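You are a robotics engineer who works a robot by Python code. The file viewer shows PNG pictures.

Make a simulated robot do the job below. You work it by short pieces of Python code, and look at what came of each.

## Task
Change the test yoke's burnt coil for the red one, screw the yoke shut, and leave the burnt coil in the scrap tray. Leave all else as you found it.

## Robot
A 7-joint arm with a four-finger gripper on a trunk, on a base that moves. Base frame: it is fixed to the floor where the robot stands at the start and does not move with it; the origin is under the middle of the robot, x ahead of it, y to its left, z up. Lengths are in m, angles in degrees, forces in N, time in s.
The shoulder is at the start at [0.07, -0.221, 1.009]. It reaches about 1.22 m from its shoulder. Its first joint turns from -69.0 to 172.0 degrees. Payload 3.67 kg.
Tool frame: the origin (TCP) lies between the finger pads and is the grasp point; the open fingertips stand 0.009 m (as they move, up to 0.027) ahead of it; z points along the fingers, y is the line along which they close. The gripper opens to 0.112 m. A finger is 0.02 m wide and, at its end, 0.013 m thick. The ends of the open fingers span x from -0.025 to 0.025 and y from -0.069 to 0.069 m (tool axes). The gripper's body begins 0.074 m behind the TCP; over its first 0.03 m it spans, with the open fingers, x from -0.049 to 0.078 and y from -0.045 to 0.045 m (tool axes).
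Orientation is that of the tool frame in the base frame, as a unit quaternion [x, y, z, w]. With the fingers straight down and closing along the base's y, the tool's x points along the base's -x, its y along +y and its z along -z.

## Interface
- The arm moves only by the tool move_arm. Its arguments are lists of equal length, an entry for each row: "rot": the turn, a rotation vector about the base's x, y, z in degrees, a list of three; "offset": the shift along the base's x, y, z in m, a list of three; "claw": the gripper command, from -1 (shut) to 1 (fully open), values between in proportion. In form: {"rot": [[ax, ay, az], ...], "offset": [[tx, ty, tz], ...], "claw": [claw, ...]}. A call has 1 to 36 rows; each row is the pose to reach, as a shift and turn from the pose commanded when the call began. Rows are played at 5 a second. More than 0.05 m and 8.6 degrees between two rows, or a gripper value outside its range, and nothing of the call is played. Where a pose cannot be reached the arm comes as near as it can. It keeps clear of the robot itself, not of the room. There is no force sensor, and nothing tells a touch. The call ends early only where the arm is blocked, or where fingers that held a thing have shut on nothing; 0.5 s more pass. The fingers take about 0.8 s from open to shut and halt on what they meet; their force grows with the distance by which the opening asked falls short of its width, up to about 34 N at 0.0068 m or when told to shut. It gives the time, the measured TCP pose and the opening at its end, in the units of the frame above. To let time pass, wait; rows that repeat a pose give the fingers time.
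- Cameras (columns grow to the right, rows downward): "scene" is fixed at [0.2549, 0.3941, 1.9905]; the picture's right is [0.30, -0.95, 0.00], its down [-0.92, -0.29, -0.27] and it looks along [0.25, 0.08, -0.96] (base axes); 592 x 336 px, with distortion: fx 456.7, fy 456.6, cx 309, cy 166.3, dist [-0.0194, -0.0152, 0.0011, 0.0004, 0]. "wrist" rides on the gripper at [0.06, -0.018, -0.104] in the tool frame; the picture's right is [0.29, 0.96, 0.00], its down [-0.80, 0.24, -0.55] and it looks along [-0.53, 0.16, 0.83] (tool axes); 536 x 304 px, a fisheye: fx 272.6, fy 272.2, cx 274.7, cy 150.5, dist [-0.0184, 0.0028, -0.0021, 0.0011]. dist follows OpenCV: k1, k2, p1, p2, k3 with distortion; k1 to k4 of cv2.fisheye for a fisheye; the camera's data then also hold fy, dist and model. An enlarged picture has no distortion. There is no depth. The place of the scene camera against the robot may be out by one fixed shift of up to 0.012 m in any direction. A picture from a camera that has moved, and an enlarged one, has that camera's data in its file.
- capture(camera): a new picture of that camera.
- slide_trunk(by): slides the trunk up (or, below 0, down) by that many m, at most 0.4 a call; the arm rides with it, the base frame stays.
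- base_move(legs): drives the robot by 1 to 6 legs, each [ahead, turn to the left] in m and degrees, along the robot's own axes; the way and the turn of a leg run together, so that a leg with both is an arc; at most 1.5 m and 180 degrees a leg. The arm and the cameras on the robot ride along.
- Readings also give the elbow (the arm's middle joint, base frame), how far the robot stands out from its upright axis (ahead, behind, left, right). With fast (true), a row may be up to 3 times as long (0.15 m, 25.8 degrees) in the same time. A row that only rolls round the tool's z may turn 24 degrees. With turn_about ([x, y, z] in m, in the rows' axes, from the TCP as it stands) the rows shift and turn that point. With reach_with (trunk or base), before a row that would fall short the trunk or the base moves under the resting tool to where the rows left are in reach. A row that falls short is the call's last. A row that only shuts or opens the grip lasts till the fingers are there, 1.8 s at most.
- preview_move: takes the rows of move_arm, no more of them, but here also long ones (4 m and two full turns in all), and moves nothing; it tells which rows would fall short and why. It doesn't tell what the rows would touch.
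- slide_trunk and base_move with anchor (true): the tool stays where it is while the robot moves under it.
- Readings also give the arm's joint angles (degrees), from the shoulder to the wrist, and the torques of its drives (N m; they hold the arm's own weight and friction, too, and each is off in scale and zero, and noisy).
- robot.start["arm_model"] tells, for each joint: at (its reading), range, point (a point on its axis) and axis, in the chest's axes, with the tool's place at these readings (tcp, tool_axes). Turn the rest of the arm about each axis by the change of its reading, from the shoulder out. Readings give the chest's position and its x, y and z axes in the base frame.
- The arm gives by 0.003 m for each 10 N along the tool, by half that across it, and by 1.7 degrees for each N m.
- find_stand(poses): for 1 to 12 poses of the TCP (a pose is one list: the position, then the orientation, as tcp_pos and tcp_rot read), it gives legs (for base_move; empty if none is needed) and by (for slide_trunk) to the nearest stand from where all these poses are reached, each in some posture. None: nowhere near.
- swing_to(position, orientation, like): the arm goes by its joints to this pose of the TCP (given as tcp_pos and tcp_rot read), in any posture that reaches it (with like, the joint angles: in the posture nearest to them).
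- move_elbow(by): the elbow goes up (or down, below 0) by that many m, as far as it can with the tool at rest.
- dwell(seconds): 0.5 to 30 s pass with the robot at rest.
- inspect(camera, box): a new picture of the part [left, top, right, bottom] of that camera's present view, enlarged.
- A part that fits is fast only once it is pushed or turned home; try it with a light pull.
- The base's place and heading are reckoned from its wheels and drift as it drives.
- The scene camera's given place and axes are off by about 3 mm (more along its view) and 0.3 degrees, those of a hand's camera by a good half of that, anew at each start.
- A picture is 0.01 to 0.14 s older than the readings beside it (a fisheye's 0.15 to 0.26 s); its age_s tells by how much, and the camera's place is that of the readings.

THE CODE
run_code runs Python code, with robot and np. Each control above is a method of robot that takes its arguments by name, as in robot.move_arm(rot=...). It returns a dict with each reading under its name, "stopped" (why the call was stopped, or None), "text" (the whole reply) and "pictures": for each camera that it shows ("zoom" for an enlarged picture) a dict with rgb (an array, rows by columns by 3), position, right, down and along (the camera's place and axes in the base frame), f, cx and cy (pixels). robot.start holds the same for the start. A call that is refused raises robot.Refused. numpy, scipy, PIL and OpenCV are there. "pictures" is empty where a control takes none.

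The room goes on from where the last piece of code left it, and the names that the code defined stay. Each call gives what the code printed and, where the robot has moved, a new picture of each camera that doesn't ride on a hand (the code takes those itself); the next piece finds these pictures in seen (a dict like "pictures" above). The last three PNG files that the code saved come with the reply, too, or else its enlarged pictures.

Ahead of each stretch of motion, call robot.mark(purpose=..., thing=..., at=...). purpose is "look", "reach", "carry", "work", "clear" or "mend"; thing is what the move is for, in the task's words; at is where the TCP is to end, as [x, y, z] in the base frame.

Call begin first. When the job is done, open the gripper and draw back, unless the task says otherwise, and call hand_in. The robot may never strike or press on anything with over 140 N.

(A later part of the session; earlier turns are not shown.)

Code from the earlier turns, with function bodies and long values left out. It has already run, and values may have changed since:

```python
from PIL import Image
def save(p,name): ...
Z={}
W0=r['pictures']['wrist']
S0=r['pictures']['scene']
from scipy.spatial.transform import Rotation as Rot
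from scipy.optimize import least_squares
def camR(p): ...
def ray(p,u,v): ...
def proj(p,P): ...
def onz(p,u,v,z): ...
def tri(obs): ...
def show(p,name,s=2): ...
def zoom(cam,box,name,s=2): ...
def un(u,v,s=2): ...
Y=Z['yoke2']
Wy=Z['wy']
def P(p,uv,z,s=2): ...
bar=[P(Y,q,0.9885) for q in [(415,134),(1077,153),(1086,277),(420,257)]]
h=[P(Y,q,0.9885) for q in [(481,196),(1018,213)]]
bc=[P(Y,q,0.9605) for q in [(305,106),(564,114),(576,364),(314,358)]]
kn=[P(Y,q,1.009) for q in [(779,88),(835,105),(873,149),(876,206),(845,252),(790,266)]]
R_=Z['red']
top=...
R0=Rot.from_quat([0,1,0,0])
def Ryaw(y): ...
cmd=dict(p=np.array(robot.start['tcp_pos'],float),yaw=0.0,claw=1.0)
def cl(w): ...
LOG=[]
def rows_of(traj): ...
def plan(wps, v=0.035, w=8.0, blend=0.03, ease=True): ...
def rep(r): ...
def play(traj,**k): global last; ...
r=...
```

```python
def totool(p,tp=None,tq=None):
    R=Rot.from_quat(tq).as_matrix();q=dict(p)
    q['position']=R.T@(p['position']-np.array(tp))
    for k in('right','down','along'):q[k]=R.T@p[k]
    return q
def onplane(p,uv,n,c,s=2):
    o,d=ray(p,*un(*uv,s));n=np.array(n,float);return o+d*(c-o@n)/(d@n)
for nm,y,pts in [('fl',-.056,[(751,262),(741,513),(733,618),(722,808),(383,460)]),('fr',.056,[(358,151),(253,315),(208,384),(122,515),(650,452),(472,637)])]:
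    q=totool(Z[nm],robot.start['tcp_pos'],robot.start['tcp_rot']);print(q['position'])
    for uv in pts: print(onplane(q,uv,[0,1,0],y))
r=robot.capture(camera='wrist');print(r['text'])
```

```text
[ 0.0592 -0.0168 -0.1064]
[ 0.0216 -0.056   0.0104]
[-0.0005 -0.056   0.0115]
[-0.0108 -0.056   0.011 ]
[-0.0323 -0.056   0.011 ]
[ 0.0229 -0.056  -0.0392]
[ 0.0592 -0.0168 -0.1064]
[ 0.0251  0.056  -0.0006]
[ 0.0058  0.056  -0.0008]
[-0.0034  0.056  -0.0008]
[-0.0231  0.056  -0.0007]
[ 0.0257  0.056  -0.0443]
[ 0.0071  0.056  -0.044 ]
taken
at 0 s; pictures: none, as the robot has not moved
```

```python
def wz(Pc,half,name,s=2):
    w=robot.capture(camera='wrist')['pictures']['wrist']
    u,v=proj(w,Pc)[0]
    b=[max(0,u-half),max(0,v-half),min(536,u+half),min(304,v+half)]
    p=zoom('wrist',b,name,s);p['tp']=last['tcp_pos'];p['tq']=last['tcp_rot'];p['cmd']=dict(cmd);return p
def wfull(name,s=3):
    w=robot.capture(camera='wrist')['pictures']['wrist'];Z[name]=w;show(w,name,s)
    w['tp']=last['tcp_pos'];w['tq']=last['tcp_rot'];w['cmd']=dict(cmd)
    q=totool(w,w['tp'],w['tq']);print('cam in tool',q['position'],q['along'],q['right']);return w
robot.mark(purpose='reach',thing="test yoke's knob",at=[0.6215,0.129,1.02])
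play(plan([[0.52,0.22,1.115,-100,1]],w=8.4))
print(last['text'])
wfull('a_full');wz([0.6215,0.129,0.97],75,'a')
```

```text
t 3.3 stopped None cmd [0.52  0.22  1.115] -100.0 err mm [1.7 0.6 3. ] rot err [-0.06  0.25 -0.14] open 0.1118
  q [131.8, 7.8, 83.8, 97.8, 131.3, 85.5, 6.0] tq [28.45, 11.6, 20.04, -14.64, -0.3, 0.51, 0.06] elbow [0.461, -0.2561, 1.3514] chest 1.0093
time_s: 3.3
tcp_pos: [0.5217, 0.2206, 1.118]
tcp_rot: [0.767, 0.642, -0.002, -0.001]
opening: 0.1118
joint angles: [131.8, 7.8, 83.8, 97.8, 131.3, 85.5, 6.0]
joint torques: [28.45, 11.6, 20.04, -14.64, -0.3, 0.51, 0.06]
elbow: [0.461, -0.2561, 1.3514]
joints allow a turn about the tool's z of: [190.0, -190.0]
trunk travel left (down, up): [-0.457, 0.383]
robot x, y, heading: [0.0009, -0.0037, -0.1]
stands out: [0.603, 0.28, 0.31, 0.32]
chest position: [0.0005, -0.0006, 1.0093]
chest axes: [[1.0, 0.0, -0.0004], [0.0, 1.0, 0.0002], [0.0004, -0.0002, 1.0]]
cam in tool [ 0.0594 -0.0182 -0.1036] [-0.5308  0.1625  0.8318] [ 0.2889  0.9574 -0.0026]
at 3 s; pictures: scene, a_full.png, a.png
```

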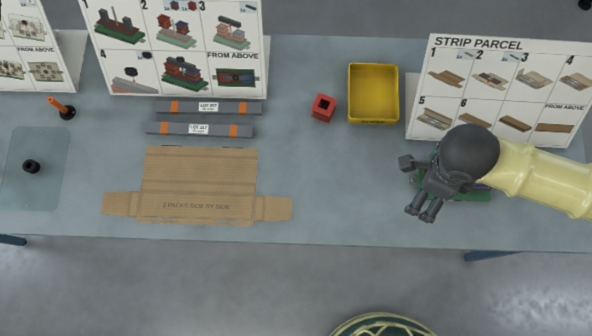

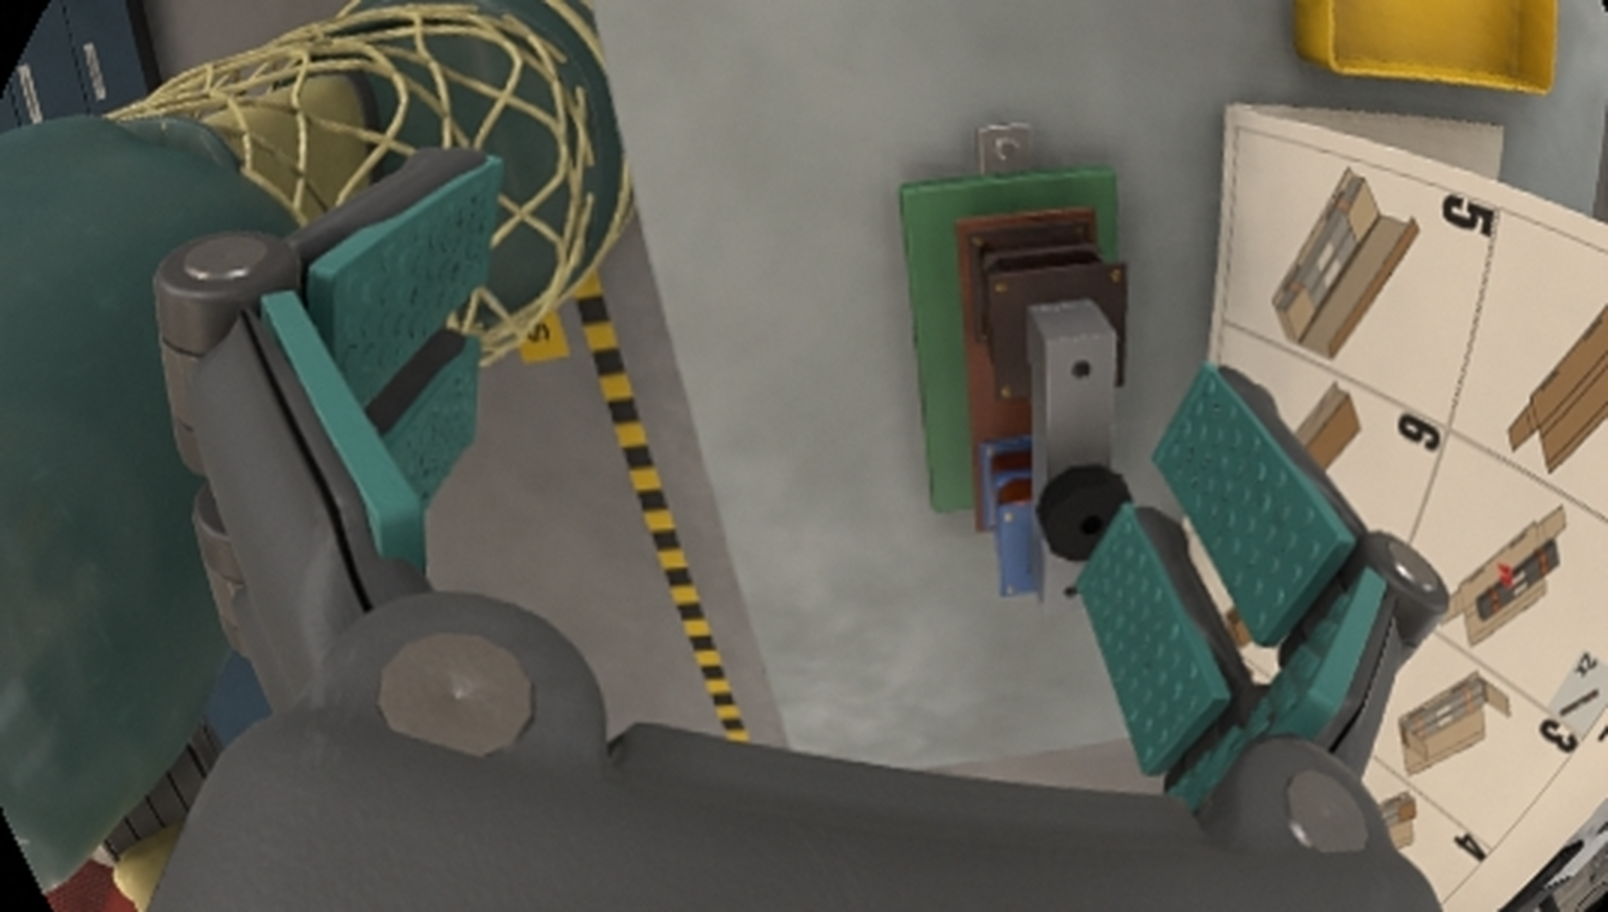

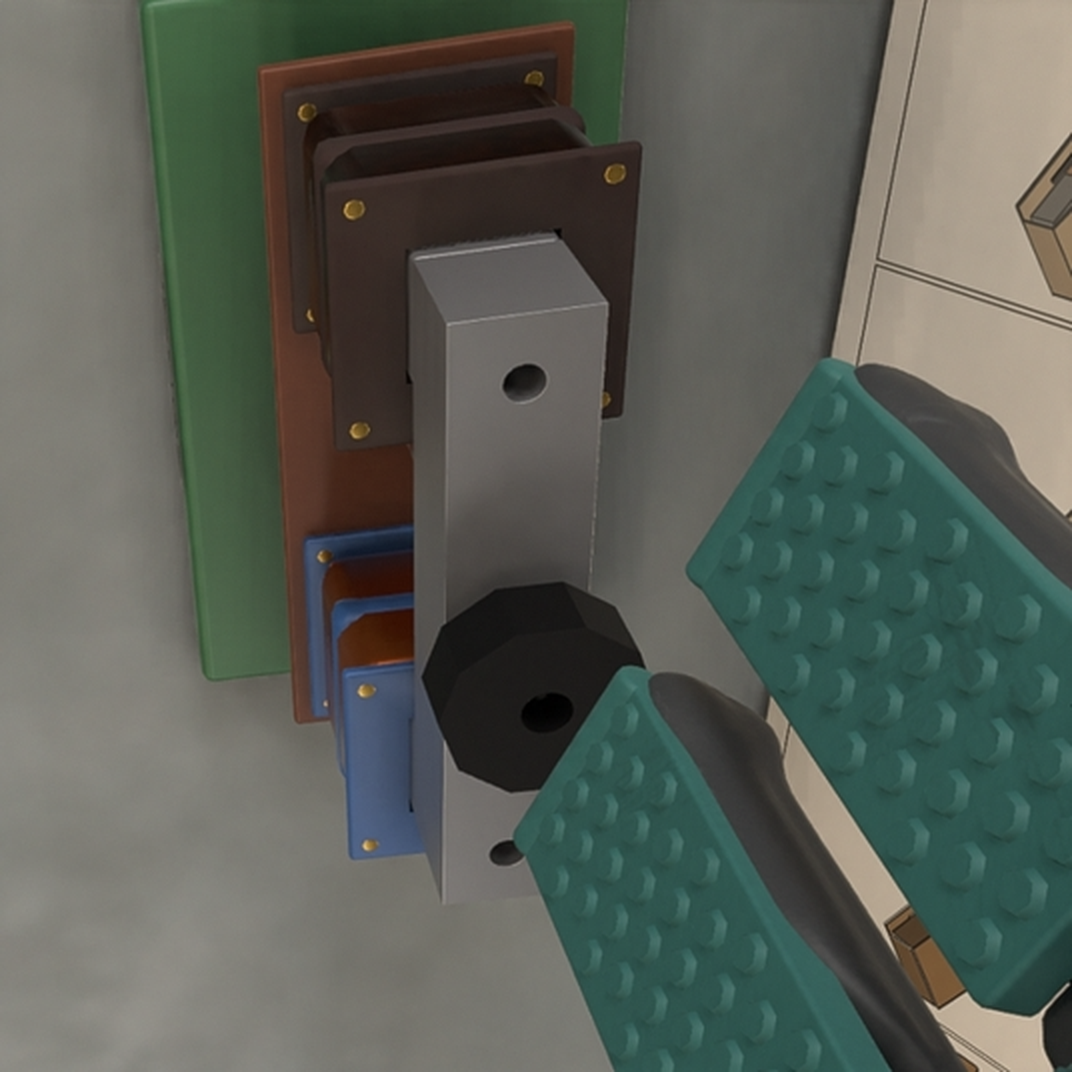

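```python
off=np.array([.001,.0006,.0025])
cmd['p']=cmd['p']+off
for n in('a','a_full'):Z[n]['cmd']=dict(cmd)
for n in('wy','wy2','fl','fr'):Z[n]['cmd']=dict(p=np.array(robot.start['tcp_pos'])+off,yaw=0,claw=1)
A=Z['a']
for n,a,b in [('knobhole',(785,178),(547,711)),('barhole L',(481,196),(524,383)),('riv',(337,335),(353,209)),('riv',(329,126),(615,173)),('riv blue',(1080,358),(370,845))]:
    print(n,tri([(Y,*un(*a)),(A,*un(*b))]))
print(tri([(Z['wy2'],*un(573,635)),(A,*un(547,711))]))
play(plan([[0.605,0.142,1.085,-195,1]],w=8.4))
wfull('b_full');wz([0.6215,0.129,0.98],95,'b')
```

```text
knobhole (array([0.6164, 0.1343, 1.0259]), [0.0012520046985515089, 0.001252004698551827])
barhole L (array([0.5967, 0.1873, 1.0245]), [0.0015689941668488403, 0.0015689941668486397])
riv (array([0.5731, 0.2004, 0.9989]), [0.003870321130128178, 0.0038703211301282254])
riv (array([0.5993, 0.2179, 1.0272]), [0.00045287262320510866, 0.00045287262320510546])
riv blue (array([0.6179, 0.0578, 0.9743]), [0.0018198814987701243, 0.0018198814987701358])
(array([0.629 , 0.1208, 1.0048]), [0.0020124269551300413, 0.002012426955130249])
t 6.5 stopped None cmd [0.605 0.142 1.085] -195.0 err mm [-1.7  0.1 -0.6] rot err [0.13 0.1  0.05] open 0.1118
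  q [143.9, 9.4, 60.2, 98.2, 143.0, 73.0, 80.5] tq [27.62, 8.88, 16.49, -17.12, -0.45, 0.54, 0.16] elbow [0.391, -0.2758, 1.4179] chest 1.0093
cam in tool [ 0.0614 -0.0178 -0.1041] [-0.5293  0.1585  0.8336] [ 0.2862  0.9582 -0.0004]
at 7 s; pictures: scene, b_full.png, b.png
```

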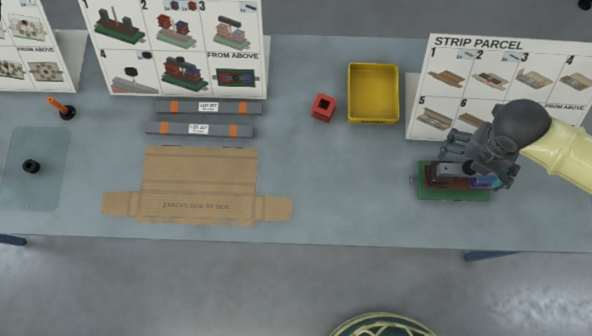

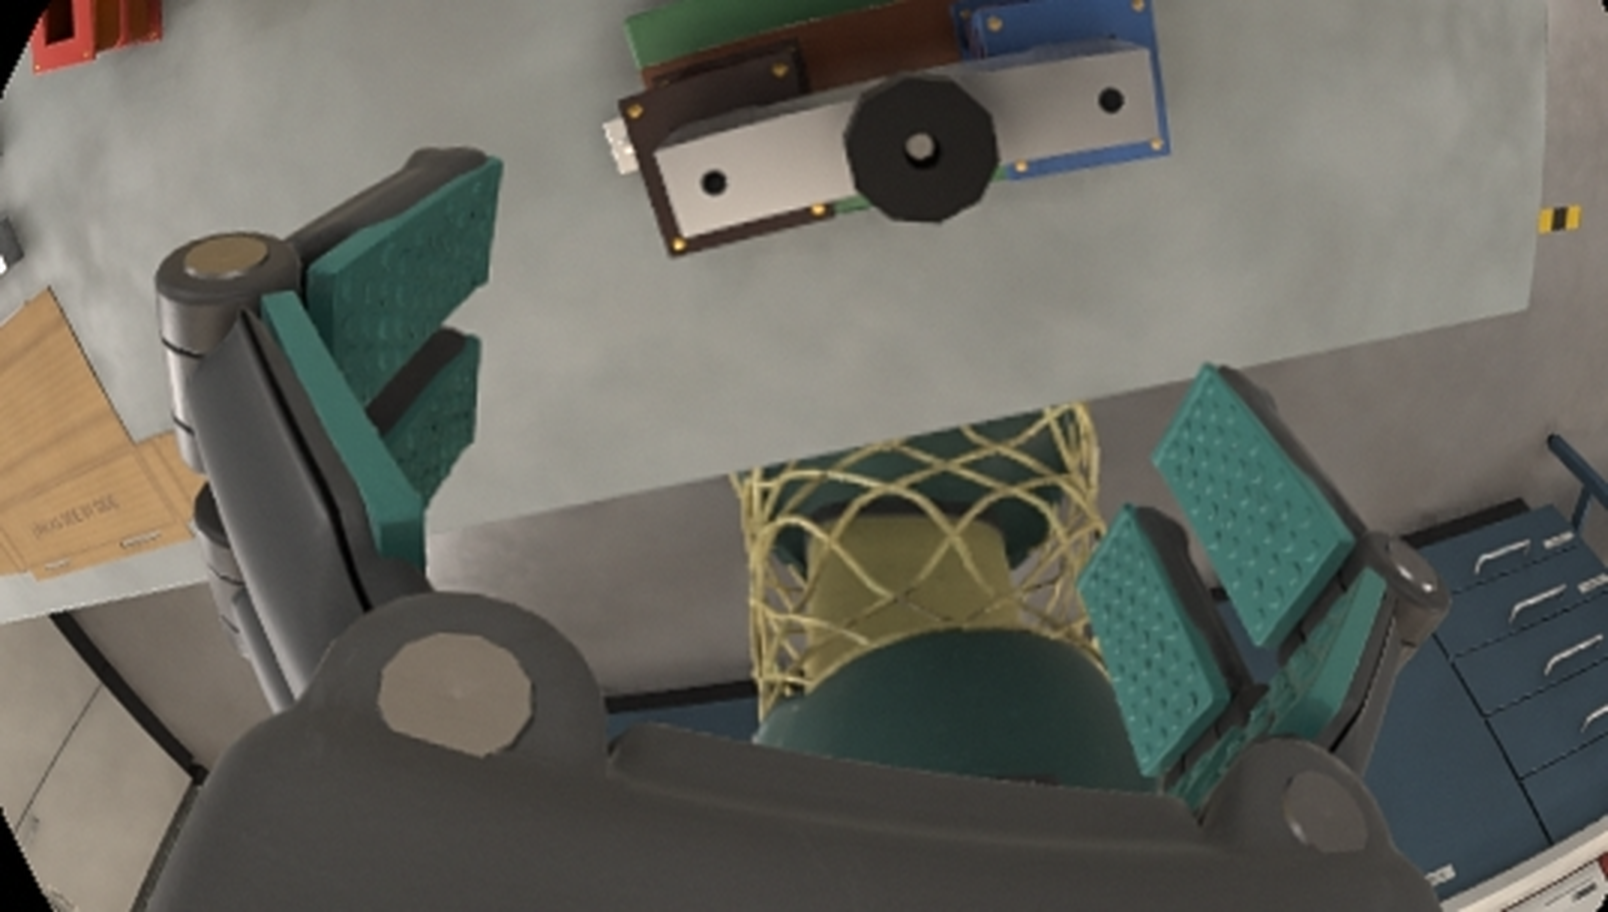

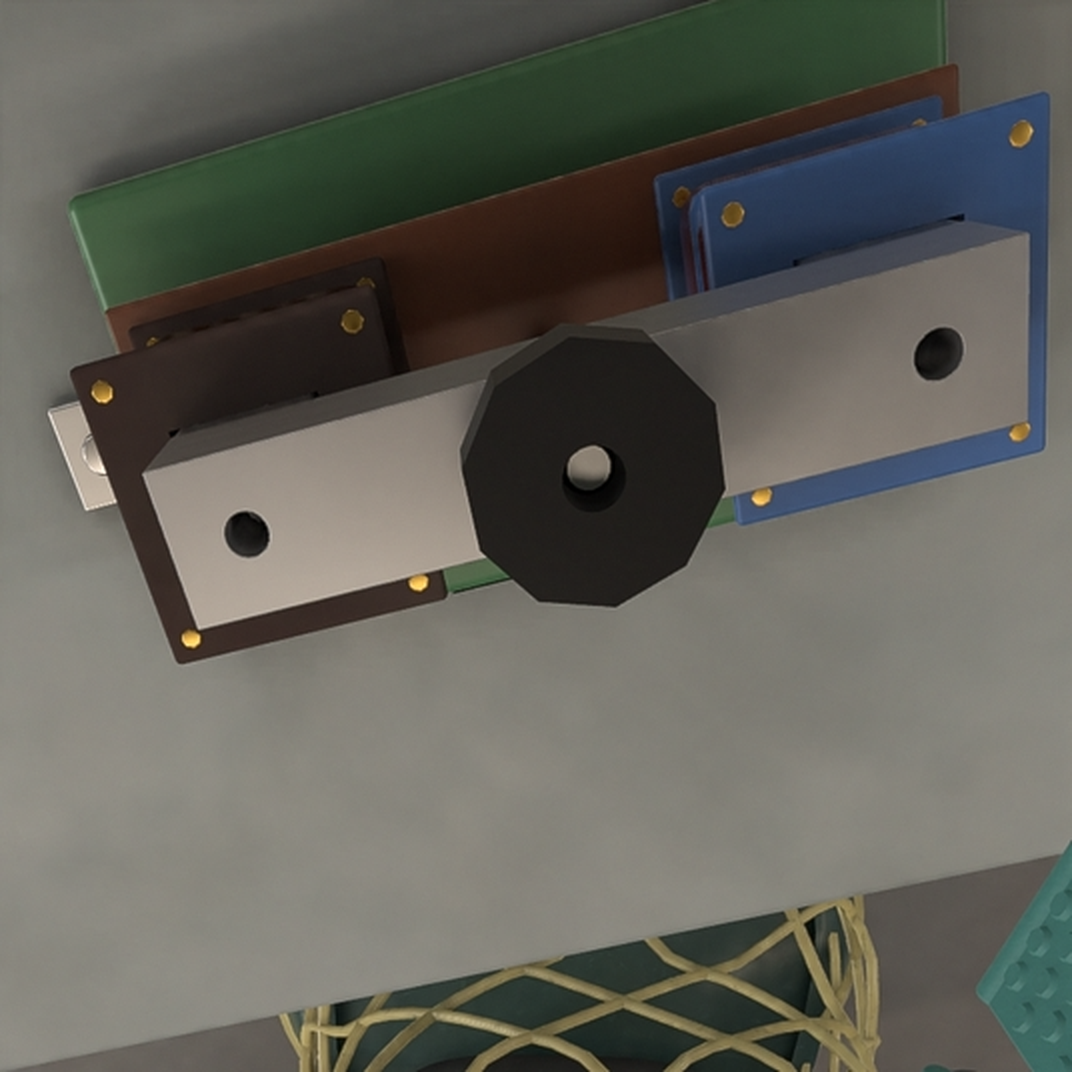

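```python
OBS={
'knob':dict(yoke2=(785,178),wy2=(573,635),a=(547,711),b=(594,478)),
'hL':dict(yoke2=(481,196),a=(524,383),b=(247,534)),
'hR':dict(yoke2=(1018,213),wy2=(399,547),a=(508,852),b=(938,353)),
'k_nl':dict(yoke2=(337,335),a=(353,209),b=(191,638)),
'k_fl':dict(yoke2=(329,126),a=(615,173),b=(101,391)),
'k_nr':dict(yoke2=(554,342),a=(359,430),b=(418,582)),
'k_fr':dict(yoke2=(543,132),b=(352,321)),
'b_nl':dict(yoke2=(863,351),wy2=(572,368),a=(366,690),b=(761,496)),
'b_nr':dict(yoke2=(1080,358),wy2=(358,366),a=(370,845),b=(1019,431)),
'b_fr':dict(yoke2=(1063,149),b=(1021,133)),
'kl_nl':dict(yoke2=(274,391),a=(307,111)),
'kl_fl':dict(yoke2=(266,189),a=(534,78)),
'bl_nl':dict(yoke2=(778,408),a=(324,556)),
'bl_nr':dict(yoke2=(987,416),wy2=(573,208)),
'bar_nl':dict(yoke2=(420,257),a=(447,323),b=(199,629)),
'bar_fl':dict(yoke2=(415,134),a=(608,302),b=(144,473)),
'bar_nr':dict(yoke2=(1086,277),wy2=(298,504),a=(444,904),b=(1028,421)),
'bar_fr':dict(yoke2=(1077,153),wy2=(374,587),b=(1029,233)),
'br_fl':dict(yoke2=(220,156),a=(574,22),b=(106,310)),
'br_nr':dict(yoke2=(1022,457),wy2=(531,169),a=(295,723)),
}
def adj(p,e):
    # e: shift (cam axes), rotvec (cam axes)
    M=camR(p);q=dict(p);q['position']=p['position']+M@e[:3]
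    M2=M@Rot.from_rotvec(e[3:]).as_matrix();q['right'],q['down'],q['along']=M2.T;return q
def isscene(p): return p['position'][2]>1.9
def bundle(OBS,sv=(0.0005,0.1),verbose=True):
    views=sorted({v for o in OBS.values() for v in o});names=list(OBS)
    X0=np.array([tri([(Z[v],*un(*uv)) for v,uv in OBS[n].items()])[0] for n in names])
    nv=len(views)
    def cams(x): return {v:adj(Z[v],x[6:12]) if isscene(Z[v]) else adj(Z[v],x[:6]+x[12+6*i:18+6*i]) for i,v in enumerate(views)}
    d=np.radians
    def f(x):
        C=cams(x);X=x[12+6*nv:].reshape(-1,3);r=[]
        for v in views:
            I=[i for i,n in enumerate(names) if v in OBS[n]]
            r.append(((proj(C[v],X[I])-np.array([un(*OBS[names[i]][v]) for i in I]))/0.5).ravel())
        r+=[x[:3]/.002,x[3:6]/d(.2),x[6:9]/.007,x[9:12]/d(.3)]
        E=x[12:12+6*nv].reshape(-1,6);r+=[E[:,:3].ravel()/sv[0],E[:,3:].ravel()/d(sv[1])]
        return np.concatenate(r)
    s=least_squares(f,np.r_[np.zeros(12+6*nv),X0.ravel()],x_scale=1e-3)
    x=s.x;sd=np.sqrt(np.diag(np.linalg.inv(s.jac.T@s.jac)))
    X=dict(zip(names,x[12+6*nv:].reshape(-1,3)))
    if verbose:
        print('cost',s.cost*2,'dof',len(s.fun)-len(x))
        print('hand',x[:3]*1e3,np.degrees(x[3:6]),'sd',sd[:3]*1e3);print('scene',x[6:9]*1e3,np.degrees(x[9:12]))
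        for i,v in enumerate(views):print(v,np.round(x[12+6*i:15+6*i]*1e3,2),np.round(np.degrees(x[15+6*i:18+6*i]),2))
        for n,s_ in zip(names,sd[12+6*nv:].reshape(-1,3)):print(n,X[n],np.round(s_*1e3,1))
    return X,x[:6],x[6:12],cams(x)
X,HE,SE,C=bundle(OBS)
for n in('wy2','a','b'):
    c=Z[n]['cmd'];q=totool(Z[n],c['p'],Ryaw(c['yaw']).as_quat());print(n,q['position'],q['along'],q['right'],adj(q,HE)['position'])
```

```text
cost 34.525702940979194 dof 58
hand [-0.4425 -0.9332 -0.7144] [ 0.0767 -0.0308 -0.0735] sd [0.6626 1.2876 1.6322]
scene [ 6.8791 -4.0685  2.1122] [0.0281 0.1359 0.2446]
a [ 0.03 -0.13  0.2 ] [ 0.03  0.17 -0.12]
b [-0.05 -0.   -0.01] [-0.02 -0.07  0.09]
wy2 [-0.01  0.08 -0.24] [ 0.01 -0.1   0.02]
yoke2 [ 0. -0.  0.] [ 0. -0.  0.]
knob [0.6288 0.1206 1.0045] [0.8 0.7 2.3]
hL [0.6149 0.1707 0.9852] [0.7 0.6 2.3]
hR [0.6429 0.0704 0.9843] [0.9 0.8 2.4]
k_nl [0.5885 0.1856 0.9571] [0.7 0.6 2.4]
k_fl [0.6299 0.1972 0.9576] [0.8 0.6 2.4]
k_nr [0.5999 0.1443 0.957 ] [0.7 0.6 2.4]
k_fr [0.6415 0.1559 0.9573] [0.8 0.7 2.4]
b_nl [0.6163 0.0854 0.9564] [0.8 0.8 2.4]
b_nr [0.6278 0.044  0.9566] [0.9 0.9 2.4]
b_fr [0.6696 0.0552 0.9556] [1.  1.  2.6]
kl_nl [0.589  0.1854 0.9067] [0.9 0.8 3.3]
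kl_fl [0.6302 0.1972 0.9078] [1.4 1.  4.1]
bl_nl [0.6162 0.0853 0.9074] [0.9 0.9 2.7]
bl_nr [0.6274 0.0438 0.9076] [0.9 0.9 2.5]
bar_nl [0.5997 0.1793 0.9849] [0.7 0.6 2.3]
bar_fl [0.6234 0.1858 0.9851] [0.7 0.6 2.3]
bar_nr [0.6343 0.0552 0.9842] [0.9 0.9 2.4]
bar_fr [0.6581 0.0618 0.9844] [0.9 0.9 2.4]
br_fl [0.6358 0.2073 0.9037] [0.8 0.7 2.6]
br_nr [0.622  0.0339 0.9038] [0.9 0.9 2.5]
wy2 [ 0.0602 -0.0174 -0.1039] [-0.5305  0.1607  0.8323] [ 0.2892  0.9572 -0.0004] [ 0.0612 -0.0182 -0.104 ]
a [ 0.0598 -0.0169 -0.1041] [-0.5327  0.1578  0.8315] [0.2865 0.9581 0.0018] [ 0.0608 -0.0177 -0.1042]
b [ 0.06   -0.0173 -0.1034] [-0.531   0.1576  0.8327] [0.2871 0.9579 0.0019] [ 0.061  -0.0181 -0.1035]
at 7 s; pictures: none, as the robot has not moved
```

```python
kv=np.array([P(C['b'],q,X['knob'][2]) for q in [(566,336),(653,341),(716,403),(725,488),(686,566),(616,607),(540,601),(481,549),(466,470),(495,389)]])
c=kv.mean(0);print(c);d=kv-c;print(np.linalg.norm(d,axis=1),np.degrees(np.arctan2(d[:,1],d[:,0]))%36)
play(plan([[0.6288,0.1206,1.05,-288.5,cl(0.056)]],w=8.4))
wfull('c_full');wz([0.6288,0.1206,0.99],90,'c')
```

```text
[0.6287 0.1206 1.0045]
[0.0182 0.0181 0.0181 0.018  0.0181 0.0181 0.0179 0.0178 0.0175 0.0178] [17.1058 17.0389 15.5196 15.8957 15.2534 15.6386 16.1518 15.3372 15.854
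 16.4051]
t 9.8 stopped None cmd [0.6288 0.1206 1.05  ] -288.5 err mm [-0.5 -0.5  1. ] rot err [ 0.07 -0.09  0.11] open 0.0554
  q [150.9, 3.5, 46.0, 99.3, 154.5, 63.9, 161.3] tq [26.48, 12.01, 12.25, -18.44, -0.45, 0.52, 0.16] elbow [0.3437, -0.2247, 1.4531] chest 1.0088
cam in tool [ 0.0614 -0.0179 -0.1036] [-0.5322  0.1586  0.8317] [0.2884 0.9575 0.002 ]
at 10 s; pictures: scene, c_full.png, c.png
```

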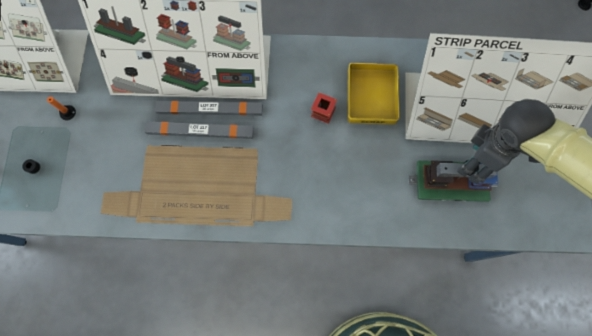

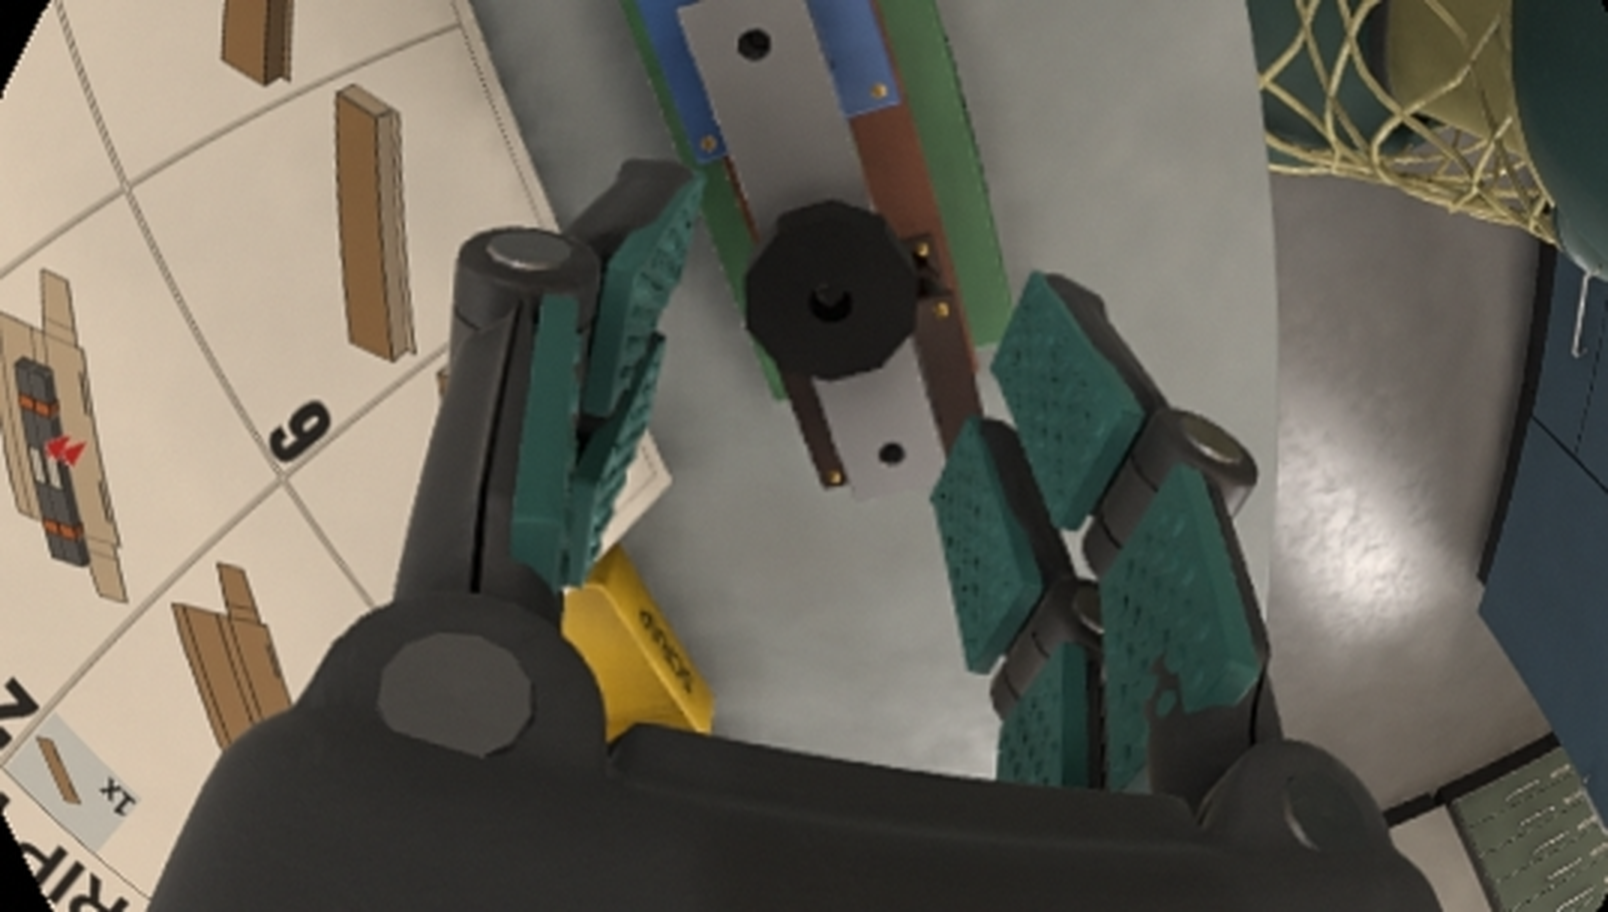

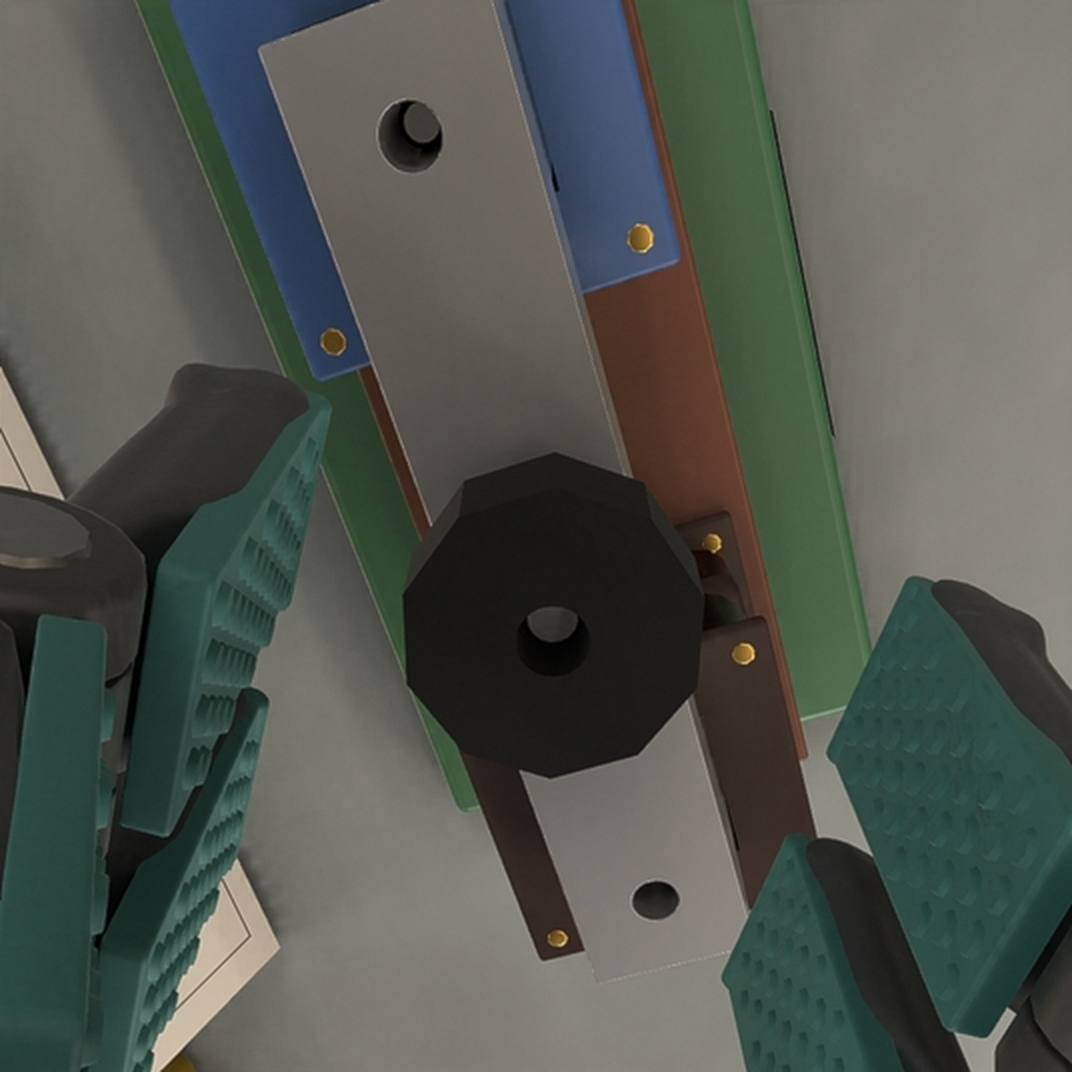

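```python
for n,uv in dict(knob=(553,641),hL=(656,900),hR=(410,135),k_nr=(744,653),k_fl=(557,938),b_nl=(640,238),bar_fr=(259,48),bar_fl=(597,982)).items():OBS[n]['c']=uv
OBS['b_fl']=dict(b=(732,213),c=(333,341))
OBS['kl_nr']=dict(yoke2=(484,400),c=(712,543))
X,HE,SE,C=bundle(OBS)
def tv(n):
    p=Z[n];c=p['cmd'];return totool(adj(p,HE),c['p'],Ryaw(c['yaw']).as_quat())
q=tv('c');print(q['position'],q['along'],q['right'])
for y,pts in [(-.0277,[(332,403),(269,698)]),(.0277,[(908,577),(827,755),(787,835),(722,979)])]:
    for uv in pts: print(onplane(q,uv,[0,1,0],y))
for z in (.018,.02,.022,.024):
    print(z,[onplane(q,uv,[0,0,1],z)[:2] for uv in [(332,403),(269,698),(908,577),(827,755),(787,835),(722,979)]])
```

```text
cost 46.777658779038504 dof 76
hand [-0.8297 -0.2788 -0.4738] [ 0.0477 -0.0451  0.0102] sd [0.4683 1.1861 1.6156]
scene [ 7.4223 -2.9264  3.9554] [0.0645 0.153  0.2571]
a [-0.07 -0.4   0.17] [ 0.04  0.18 -0.18]
b [0.32 0.03 0.15] [ 0.   -0.02  0.08]
c [-0.25  0.31 -0.08] [-0.06 -0.04  0.08]
wy2 [-0.05  0.05 -0.27] [ 0.02 -0.13  0.02]
yoke2 [ 0.  0. -0.] [ 0. -0. -0.]
knob [0.6281 0.1205 1.0052] [0.4 0.4 2.1]
hL [0.6142 0.1704 0.9857] [0.4 0.4 2.2]
hR [0.6421 0.0703 0.9849] [0.5 0.5 2.2]
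k_nl [0.5879 0.1853 0.9577] [0.4 0.4 2.2]
k_fl [0.6292 0.1968 0.9581] [0.4 0.4 2.2]
k_nr [0.5992 0.144  0.9576] [0.4 0.4 2.2]
k_fr [0.6407 0.1556 0.958 ] [0.5 0.4 2.3]
b_nl [0.6156 0.0853 0.9572] [0.5 0.5 2.2]
b_nr [0.6271 0.044  0.9573] [0.6 0.6 2.2]
b_fr [0.6687 0.0552 0.9565] [0.6 0.6 2.4]
kl_nl [0.5884 0.1852 0.9076] [0.7 0.7 3.1]
kl_fl [0.6296 0.1969 0.9086] [1.2 0.9 3.9]
bl_nl [0.6155 0.0852 0.9083] [0.6 0.7 2.5]
bl_nr [0.6267 0.0438 0.9084] [0.6 0.6 2.3]
bar_nl [0.5991 0.179  0.9855] [0.4 0.4 2.2]
bar_fl [0.6228 0.1855 0.9856] [0.4 0.4 2.2]
bar_nr [0.6336 0.0552 0.9849] [0.5 0.6 2.2]
bar_fr [0.6573 0.0618 0.9852] [0.6 0.6 2.2]
br_fl [0.6352 0.2069 0.9044] [0.5 0.5 2.4]
br_nr [0.6213 0.034  0.9047] [0.6 0.7 2.3]
b_fl [0.6572 0.097  0.9569] [0.6 0.5 2.3]
kl_nr [0.5991 0.1438 0.909 ] [0.5 0.4 2.4]
[ 0.0624 -0.0186 -0.1047] [-0.5328  0.1576  0.8314] [0.2897 0.9571 0.0042]
[ 0.0257 -0.0277  0.0235]
[-0.0046 -0.0277  0.0231]
[0.0268 0.0277 0.0202]
[0.0075 0.0277 0.0195]
[-0.0028  0.0277  0.0201]
[-0.022   0.0277  0.0194]
0.018 [array([ 0.0273, -0.0273]), array([-0.0019, -0.0273]), array([0.0275, 0.0269]), array([0.0082, 0.0271]), array([-0.0017,  0.0269]), array([-0.0211,  0.0272])]
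0.02 [array([ 0.0267, -0.0275]), array([-0.003 , -0.0275]), array([0.0269, 0.0276]), array([0.0073, 0.0279]), array([-0.0027,  0.0277]), array([-0.0225,  0.0279])]
0.022 [array([ 0.0262, -0.0276]), array([-0.004 , -0.0276]), array([0.0263, 0.0284]), array([0.0064, 0.0286]), array([-0.0037,  0.0284]), array([-0.0238,  0.0287])]
0.024 [array([ 0.0256, -0.0277]), array([-0.005 , -0.0278]), array([0.0257, 0.0291]), array([0.0055, 0.0294]), array([-0.0048,  0.0291]), array([-0.0252,  0.0294])]
at 10 s; pictures: none, as the robot has not moved
```

```python
FO=[('fl',0,-1,[(751,262),(741,513),(733,618),(722,808)],[0,1,2,3]),('fr',0,1,[(358,151),(253,315),(208,384),(122,515)],[0,1,2,3]),
    ('c',1,-1,[(332,403),(269,698)],[0,2]),('c',1,1,[(908,577),(827,755),(787,835),(722,979)],[0,1,2,3])]
Mn=Ryaw(0).as_matrix().T@camR(W0)   # camera axes in tool frame, nominal
pn=np.array([0.06,-0.018,-0.104])
def f(x):
    M=Rot.from_rotvec(x[3:6]).as_matrix()@Mn;r=[]
    xs=[x[6],x[7],-x[7],-x[6]]
    for n,k,s,uvs,ids in FO:
        q=dict(Z[n]);q['position']=pn+x[:3];q['right'],q['down'],q['along']=M.T
        for uv,i in zip(uvs,ids): r+=list((proj(q,[xs[i],s*([.0559,.0277][k]+x[10]+x[11]*k),x[8+k]])[0]-un(*uv))/1.5)
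    return np.r_[r,x[:2]/.002,x[2]/.0001,x[3:6]/np.radians(.25),x[10]/.001,x[11]/.0003]
s=least_squares(f,[0,0,0,0,0,0,.025,.005,.005,.021,0,0],x_scale=1e-3);print(s.cost*2,s.x*1e3,np.degrees(s.x[3:6]),np.sqrt(np.diag(np.linalg.inv(s.jac.T@s.jac)))*1e3)
PF=pn+s.x[:3];MF=Rot.from_rotvec(s.x[3:6]).as_matrix()@Mn
def tcp_from(p,pc,M):
    Rt=camR(p)@M.T;return p['position']-Rt@pc,Rt
for n in('wy2','a','b','c'):
    c=Z[n]['cmd']
    for lab,(t,Rt) in dict(nom=tcp_from(Z[n],pn,Mn),fit=tcp_from(C[n],PF,MF)).items():
        print(n,lab,np.round((t-c['p'])*1e3,1),np.round((Rot.from_matrix(Rt)*Ryaw(c['yaw']).inv()).as_rotvec(degrees=True),2))
```

```text
4.389498300728648 [ 0.1483 -1.2099 -0.      0.4693  0.6047  1.5869 24.9047  4.911   5.4282
 21.5339  0.0231  0.0298] [0.0269 0.0346 0.0909] [0.7064 0.5684 0.1    3.4629 3.8808 2.0195 0.2722 0.1332 1.1399 1.4249
 0.5331 0.2524]
wy2 nom [-0.2  0.6 -0.1] [0. 0. 0.]
wy2 fit [-0.4  0.6  0.4] [-0.11 -0.   -0.03]
a nom [ 0.6 -0.6  0.2] [-0.1   0.12 -0.16]
a fit [ 1.2 -0.2  0. ] [-0.04  0.09  0.15]
b nom [-0.2 -0.3 -0.6] [ 0.13 -0.03 -0.13]
b fit [-0.2 -0.9 -0.5] [ 0.12 -0.04 -0.15]
c nom [-0.7 -1.7  0.7] [ 0.13 -0.24  0.06]
c fit [-0.7 -1.3  1.2] [ 0.18 -0.24  0.03]
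at 10 s; pictures: none, as the robot has not moved
```

```python
KX,KY=0.6286,0.1215
robot.mark(purpose='reach',thing="test yoke's knob",at=[KX,KY,1.015])
T=plan([[KX,KY,1.015,-290,cl(0.048)]],v=0.015)
T=np.vstack([T,[KX,KY,1.015,-290,-1]])
play(T)
wz([0.6281,0.1205,0.995],95,'d');
```

```text
t 11.5 stopped None cmd [0.6286 0.1215 1.015 ] -290.0 err mm [-1.   0.7  0. ] rot err [0.09 0.07 0.37] open 0.0324
  q [149.5, 2.4, 44.8, 101.0, 153.9, 60.4, 163.1] tq [26.68, 13.16, 12.74, -17.41, 0.0, 0.65, 0.17] elbow [0.3564, -0.2164, 1.4473] chest 1.0088
at 12 s; pictures: scene, d.png
```

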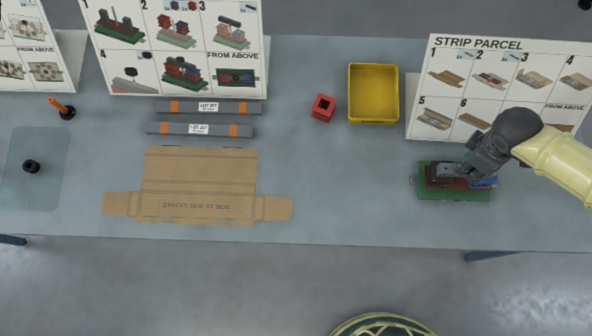

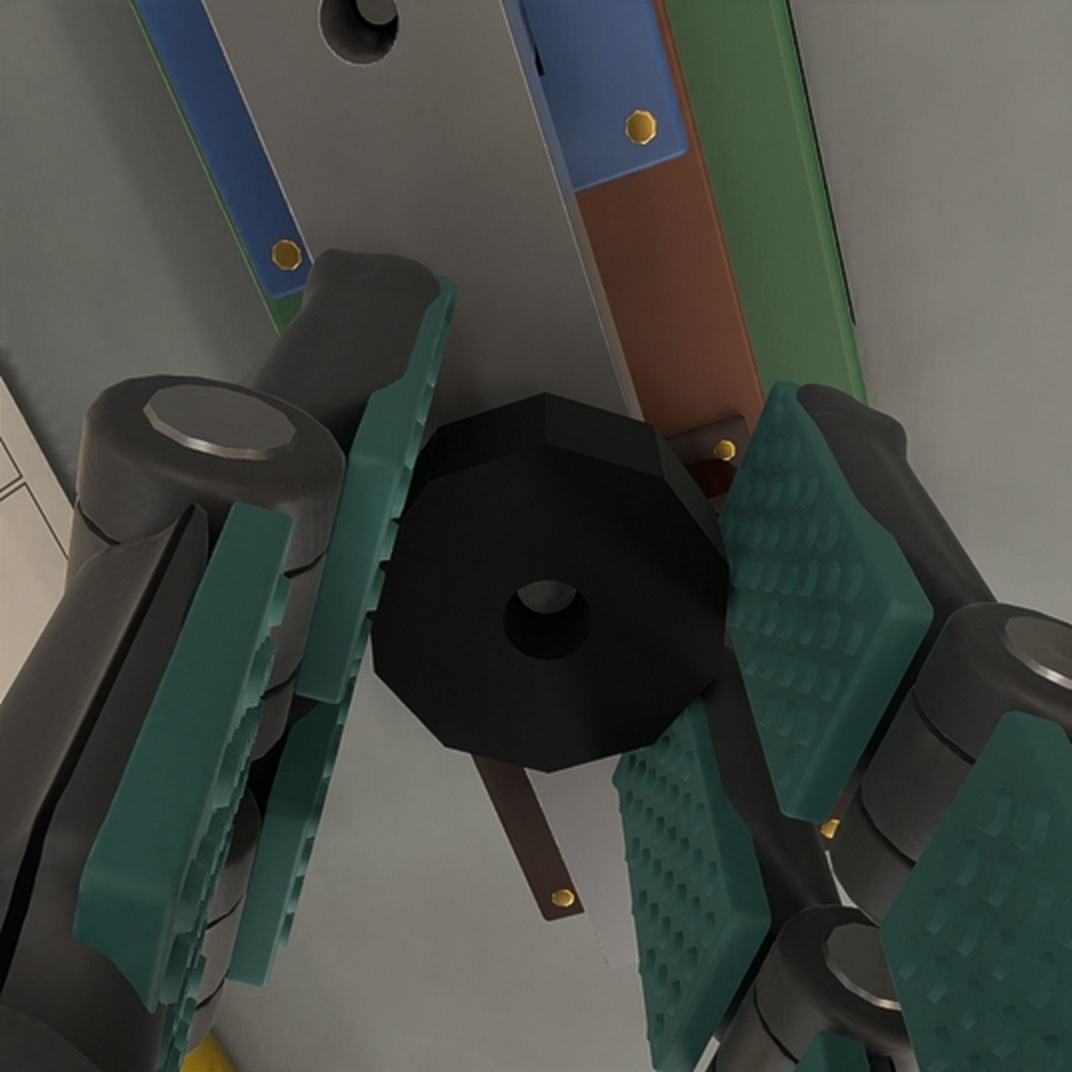

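```python
def tf(n):
    q=dict(Z[n]);q['position']=PF;q['right'],q['down'],q['along']=MF.T;return q
def knob_in_tool(n,verts,hole=None):
    q=tf(n);uv=np.array([un(*v) for v in verts])
    g=np.array([onplane(q,v,[0,0,1],.01) for v in verts]);c0=onplane(q,hole,[0,0,1],.01) if hole else g.mean(0)
    an=np.arctan2(g[:,1]-c0[1],g[:,0]-c0[0]);k=np.round((an-an[0])/np.radians(36))
    def f(x):
        a=x[3]+k*np.radians(36);r=(proj(q,np.c_[x[0]+.018*np.cos(a),x[1]+.018*np.sin(a),x[2]+0*a])-uv).ravel()
        return np.r_[r,proj(q,x[:3])[0]-un(*hole)] if hole else r
    s=least_squares(f,[*c0,an[0]]);print(n,'knob top in tool mm',np.round(s.x[:3]*1e3,2),'angle',np.degrees(s.x[3])%36,'rms',np.sqrt(np.mean(s.fun**2)));return s.x
knob_in_tool('d',[(546,442),(662,477),(729,561),(549,773),(445,746),(375,673)],(547,619))
def roll(dy,dz=0,w=16,claw=None):
    c=cmd['claw'] if claw is None else claw
    T=plan([[*(cmd['p']+[0,0,dz]),cmd['yaw']+dy,c]],w=w);T[:,4]=c;return T
robot.mark(purpose='work',thing="test yoke's knob",at=[KX,KY,1.0165])
try: play(roll(324,0.0015))
except robot.Refused as e: print('refused',e)
print(last['text'])
wz([0.6281,0.1205,0.995],95,'e');
```

```text
d knob top in tool mm [ 0.28  0.12 10.  ] angle 18.158195628284744 rms 0.5850954407090992
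t 16.3 stopped None cmd [0.6286 0.1215 1.0165] 34.0 err mm [-0.1  0.3 -1.2] rot err [-0.1   0.33  0.08] open 0.0324
  q [107.9, 18.1, 95.0, 100.9, 109.0, 96.9, -129.3] tq [35.41, -1.44, 26.05, -9.42, -0.56, 0.19, 0.23] elbow [0.5487, -0.3485, 1.169] chest 1.0091
time_s: 16.3
tcp_pos: [0.6285, 0.1218, 1.0153]
tcp_rot: [-0.293, 0.956, 0.0, -0.003]
opening: 0.0324
joint angles: [107.9, 18.1, 95.0, 100.9, 109.0, 96.9, -129.3]
joint torques: [35.41, -1.44, 26.05, -9.42, -0.56, 0.19, 0.23]
elbow: [0.5487, -0.3485, 1.169]
joints allow a turn about the tool's z of: [340.0, -40.0]
trunk travel left (down, up): [-0.457, 0.383]
robot x, y, heading: [0.0009, -0.0037, -0.1]
stands out: [0.678, 0.28, 0.3, 0.419]
chest position: [-0.0, -0.001, 1.0091]
chest axes: [[1.0, -0.0001, -0.0003], [0.0001, 1.0, 0.0004], [0.0003, -0.0004, 1.0]]
at 16 s; pictures: scene, e.png
```

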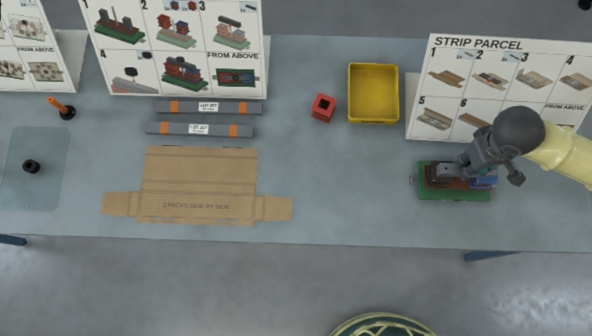

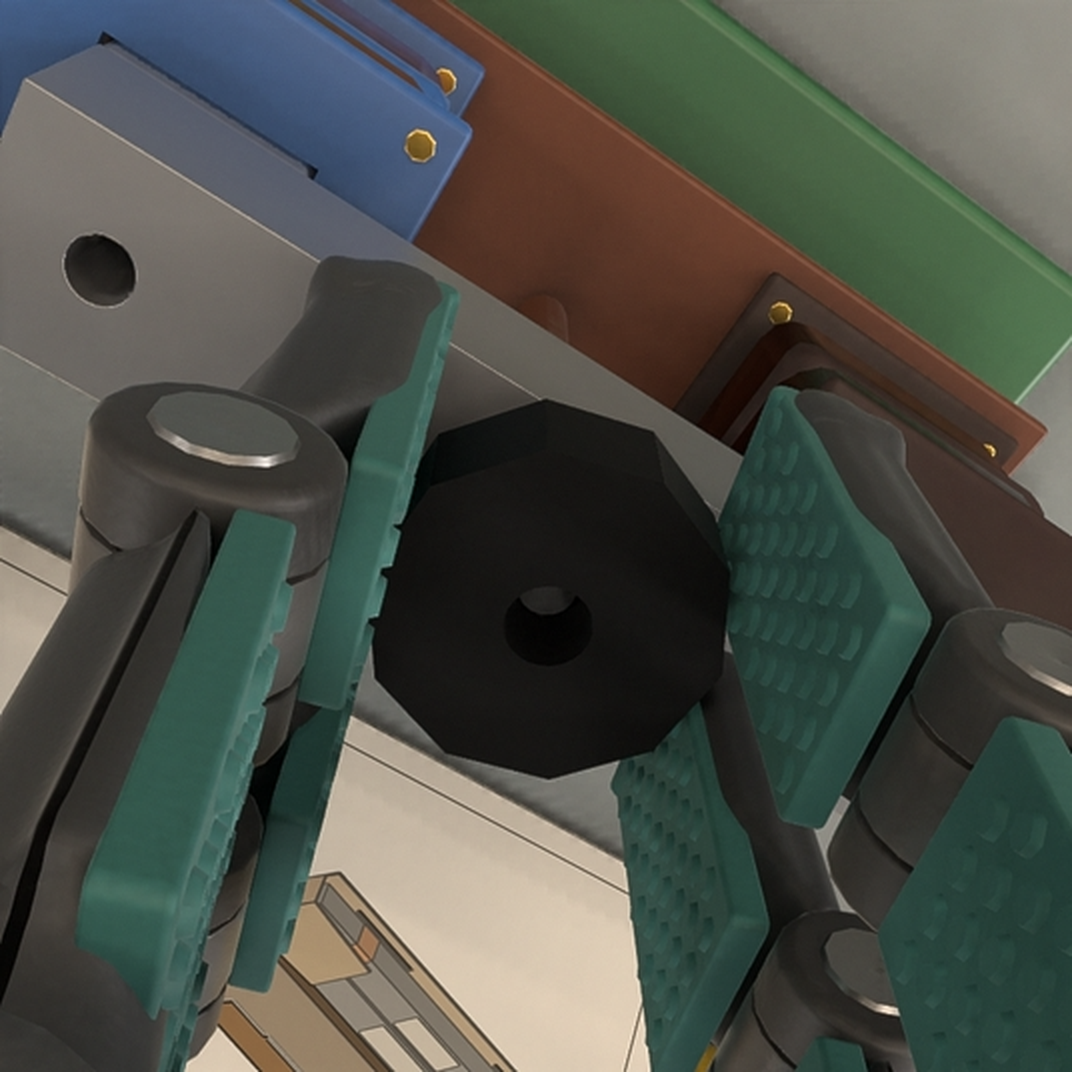

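```python
OBS['b_nl']['d']=(641,127);OBS['b_fl']['d']=(286,254);OBS['kl_nr']['d']=(724,450);OBS['k_fl']['d']=(563,898);OBS['k_nl']['d']=(829,828)
OBS['knob']['d']=(547,619)
for n,uv in dict(b_nl=(420,146),hR=(99,269),kl_nr=(780,313),bl_nl=(444,80),kl_nl=(988,451),bar_nr=(26,81)).items():OBS[n]['e']=uv
X,HE,SE,C=bundle(OBS)
def tcps(names):
  for n in names:
    c=Z[n]['cmd']
    for lab,(t,Rt) in dict(nom=tcp_from(Z[n],pn,Mn),fit=tcp_from(C[n],PF,MF)).items():
        print(n,lab,t,np.round((t-c['p'])*1e3,1),np.round((Rot.from_matrix(Rt)*Ryaw(c['yaw']).inv()).as_rotvec(degrees=True),2))
tcps('abcde')
knob_in_tool('e',[(546,449),(662,485),(729,568),(549,779),(446,753),(376,679)],(548,626))
def bright(name,g=0.5,s=2):
    a=(255*(Z[name]['rgb']/255.)**g).astype(np.uint8);h,w=a.shape[:2]
    Image.fromarray(a).resize((w*s,h*s),Image.LANCZOS).save(name+'.png')
q=tf('c_full');u,v=proj(q,[0,0,.012])[0];HB=[u-26,v-26,u+26,v+26];print(HB)
zoom('wrist',HB,'h1');bright('h1')
```

```text
cost 442.82440140581525 dof 100
hand [-0.7233 -1.1655 -0.702 ] [-0.2217 -0.135   0.0963] sd [0.3893 1.149  1.6132]
scene [ 9.1497 -3.5675  2.1611] [-0.0835  0.0629 -0.1066]
a [-0.26  0.08 -0.08] [ 0.03  0.29 -0.56]
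b [ 0.66  0.07 -0.18] [ 0.03  0.1  -0.04]
c [-0.85  0.53  0.26] [ 0.1   0.16 -0.13]
d [-0.68  0.52 -0.36] [ 0.09  0.12 -0.13]
e [ 1.08 -1.25  0.25] [-0.47 -0.59  1.04]
wy2 [-0.   -0.02  0.07] [ 0.16 -0.12 -0.16]
yoke2 [ 0. -0.  0.] [ 0.  0. -0.]
knob [0.6284 0.12   1.0057] [0.3 0.3 2. ]
hL [0.6143 0.17   0.9858] [0.3 0.3 2.1]
hR [0.6425 0.0701 0.9859] [0.4 0.4 2.1]
k_nl [0.5879 0.1847 0.9578] [0.3 0.3 2.1]
k_fl [0.6291 0.1964 0.9581] [0.3 0.3 2.1]
k_nr [0.5994 0.1435 0.958 ] [0.3 0.3 2.1]
k_fr [0.6408 0.1552 0.958 ] [0.4 0.3 2.2]
b_nl [0.616  0.0849 0.9581] [0.4 0.4 2.1]
b_nr [0.6274 0.0438 0.9585] [0.4 0.5 2.1]
b_fr [0.6688 0.0554 0.9583] [0.5 0.5 2.2]
kl_nl [0.5868 0.1846 0.9094] [0.3 0.3 2.2]
kl_fl [0.6285 0.1968 0.9107] [1.1 0.8 3.6]
bl_nl [0.6159 0.0849 0.9095] [0.4 0.4 2.2]
bl_nr [0.6272 0.0436 0.9094] [0.5 0.5 2.2]
bar_nl [0.5992 0.1784 0.9855] [0.3 0.3 2.1]
bar_fl [0.6229 0.1851 0.9856] [0.3 0.3 2.1]
bar_nr [0.6341 0.0553 0.9862] [0.4 0.5 2.1]
bar_fr [0.6575 0.0616 0.9863] [0.4 0.4 2.1]
br_fl [0.6349 0.2064 0.9043] [0.4 0.4 2.2]
br_nr [0.6217 0.0336 0.9058] [0.5 0.5 2.2]
b_fl [0.6573 0.0966 0.9576] [0.4 0.4 2.2]
kl_nr [0.5992 0.1433 0.9092] [0.3 0.3 2.2]
a nom [0.5216 0.22   1.1177] [ 0.6 -0.6  0.2] [-0.1   0.12 -0.16]
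a fit [0.5221 0.2205 1.118 ] [ 1.1 -0.1  0.5] [-0.34  0.2   0.4 ]
b nom [0.6048 0.1417 1.0844] [-0.2 -0.3 -0.6] [ 0.13 -0.03 -0.13]
b fit [0.6054 0.1406 1.0847] [ 0.4 -1.4 -0.3] [ 0.11  0.2  -0.1 ]
c nom [0.6281 0.1189 1.0507] [-0.7 -1.7  0.7] [ 0.13 -0.24  0.06]
c fit [0.6284 0.1189 1.0508] [-0.4 -1.7  0.8] [ 0.29 -0.22  0.19]
d nom [0.6283 0.1206 1.0148] [-0.3 -0.9 -0.2] [0.06 0.04 0.19]
d fit [0.6285 0.1202 1.0155] [-0.1 -1.3  0.5] [0.24 0.02 0.3 ]
e nom [0.6285 0.1201 1.0162] [-0.1 -1.4 -0.3] [-0.2   0.24  0.01]
e fit [0.6281 0.1199 1.016 ] [-0.5 -1.6 -0.5] [ 0.39 -0.19 -1.24]
e knob top in tool mm [ 0.11  0.22 10.21] angle 18.168575896885603 rms 0.5821832521216037
[np.float64(250.91945712159372), np.float64(100.43950582047425), np.float64(302.9194571215937), np.float64(152.43950582047427)]
at 16 s; pictures: h1.png
```

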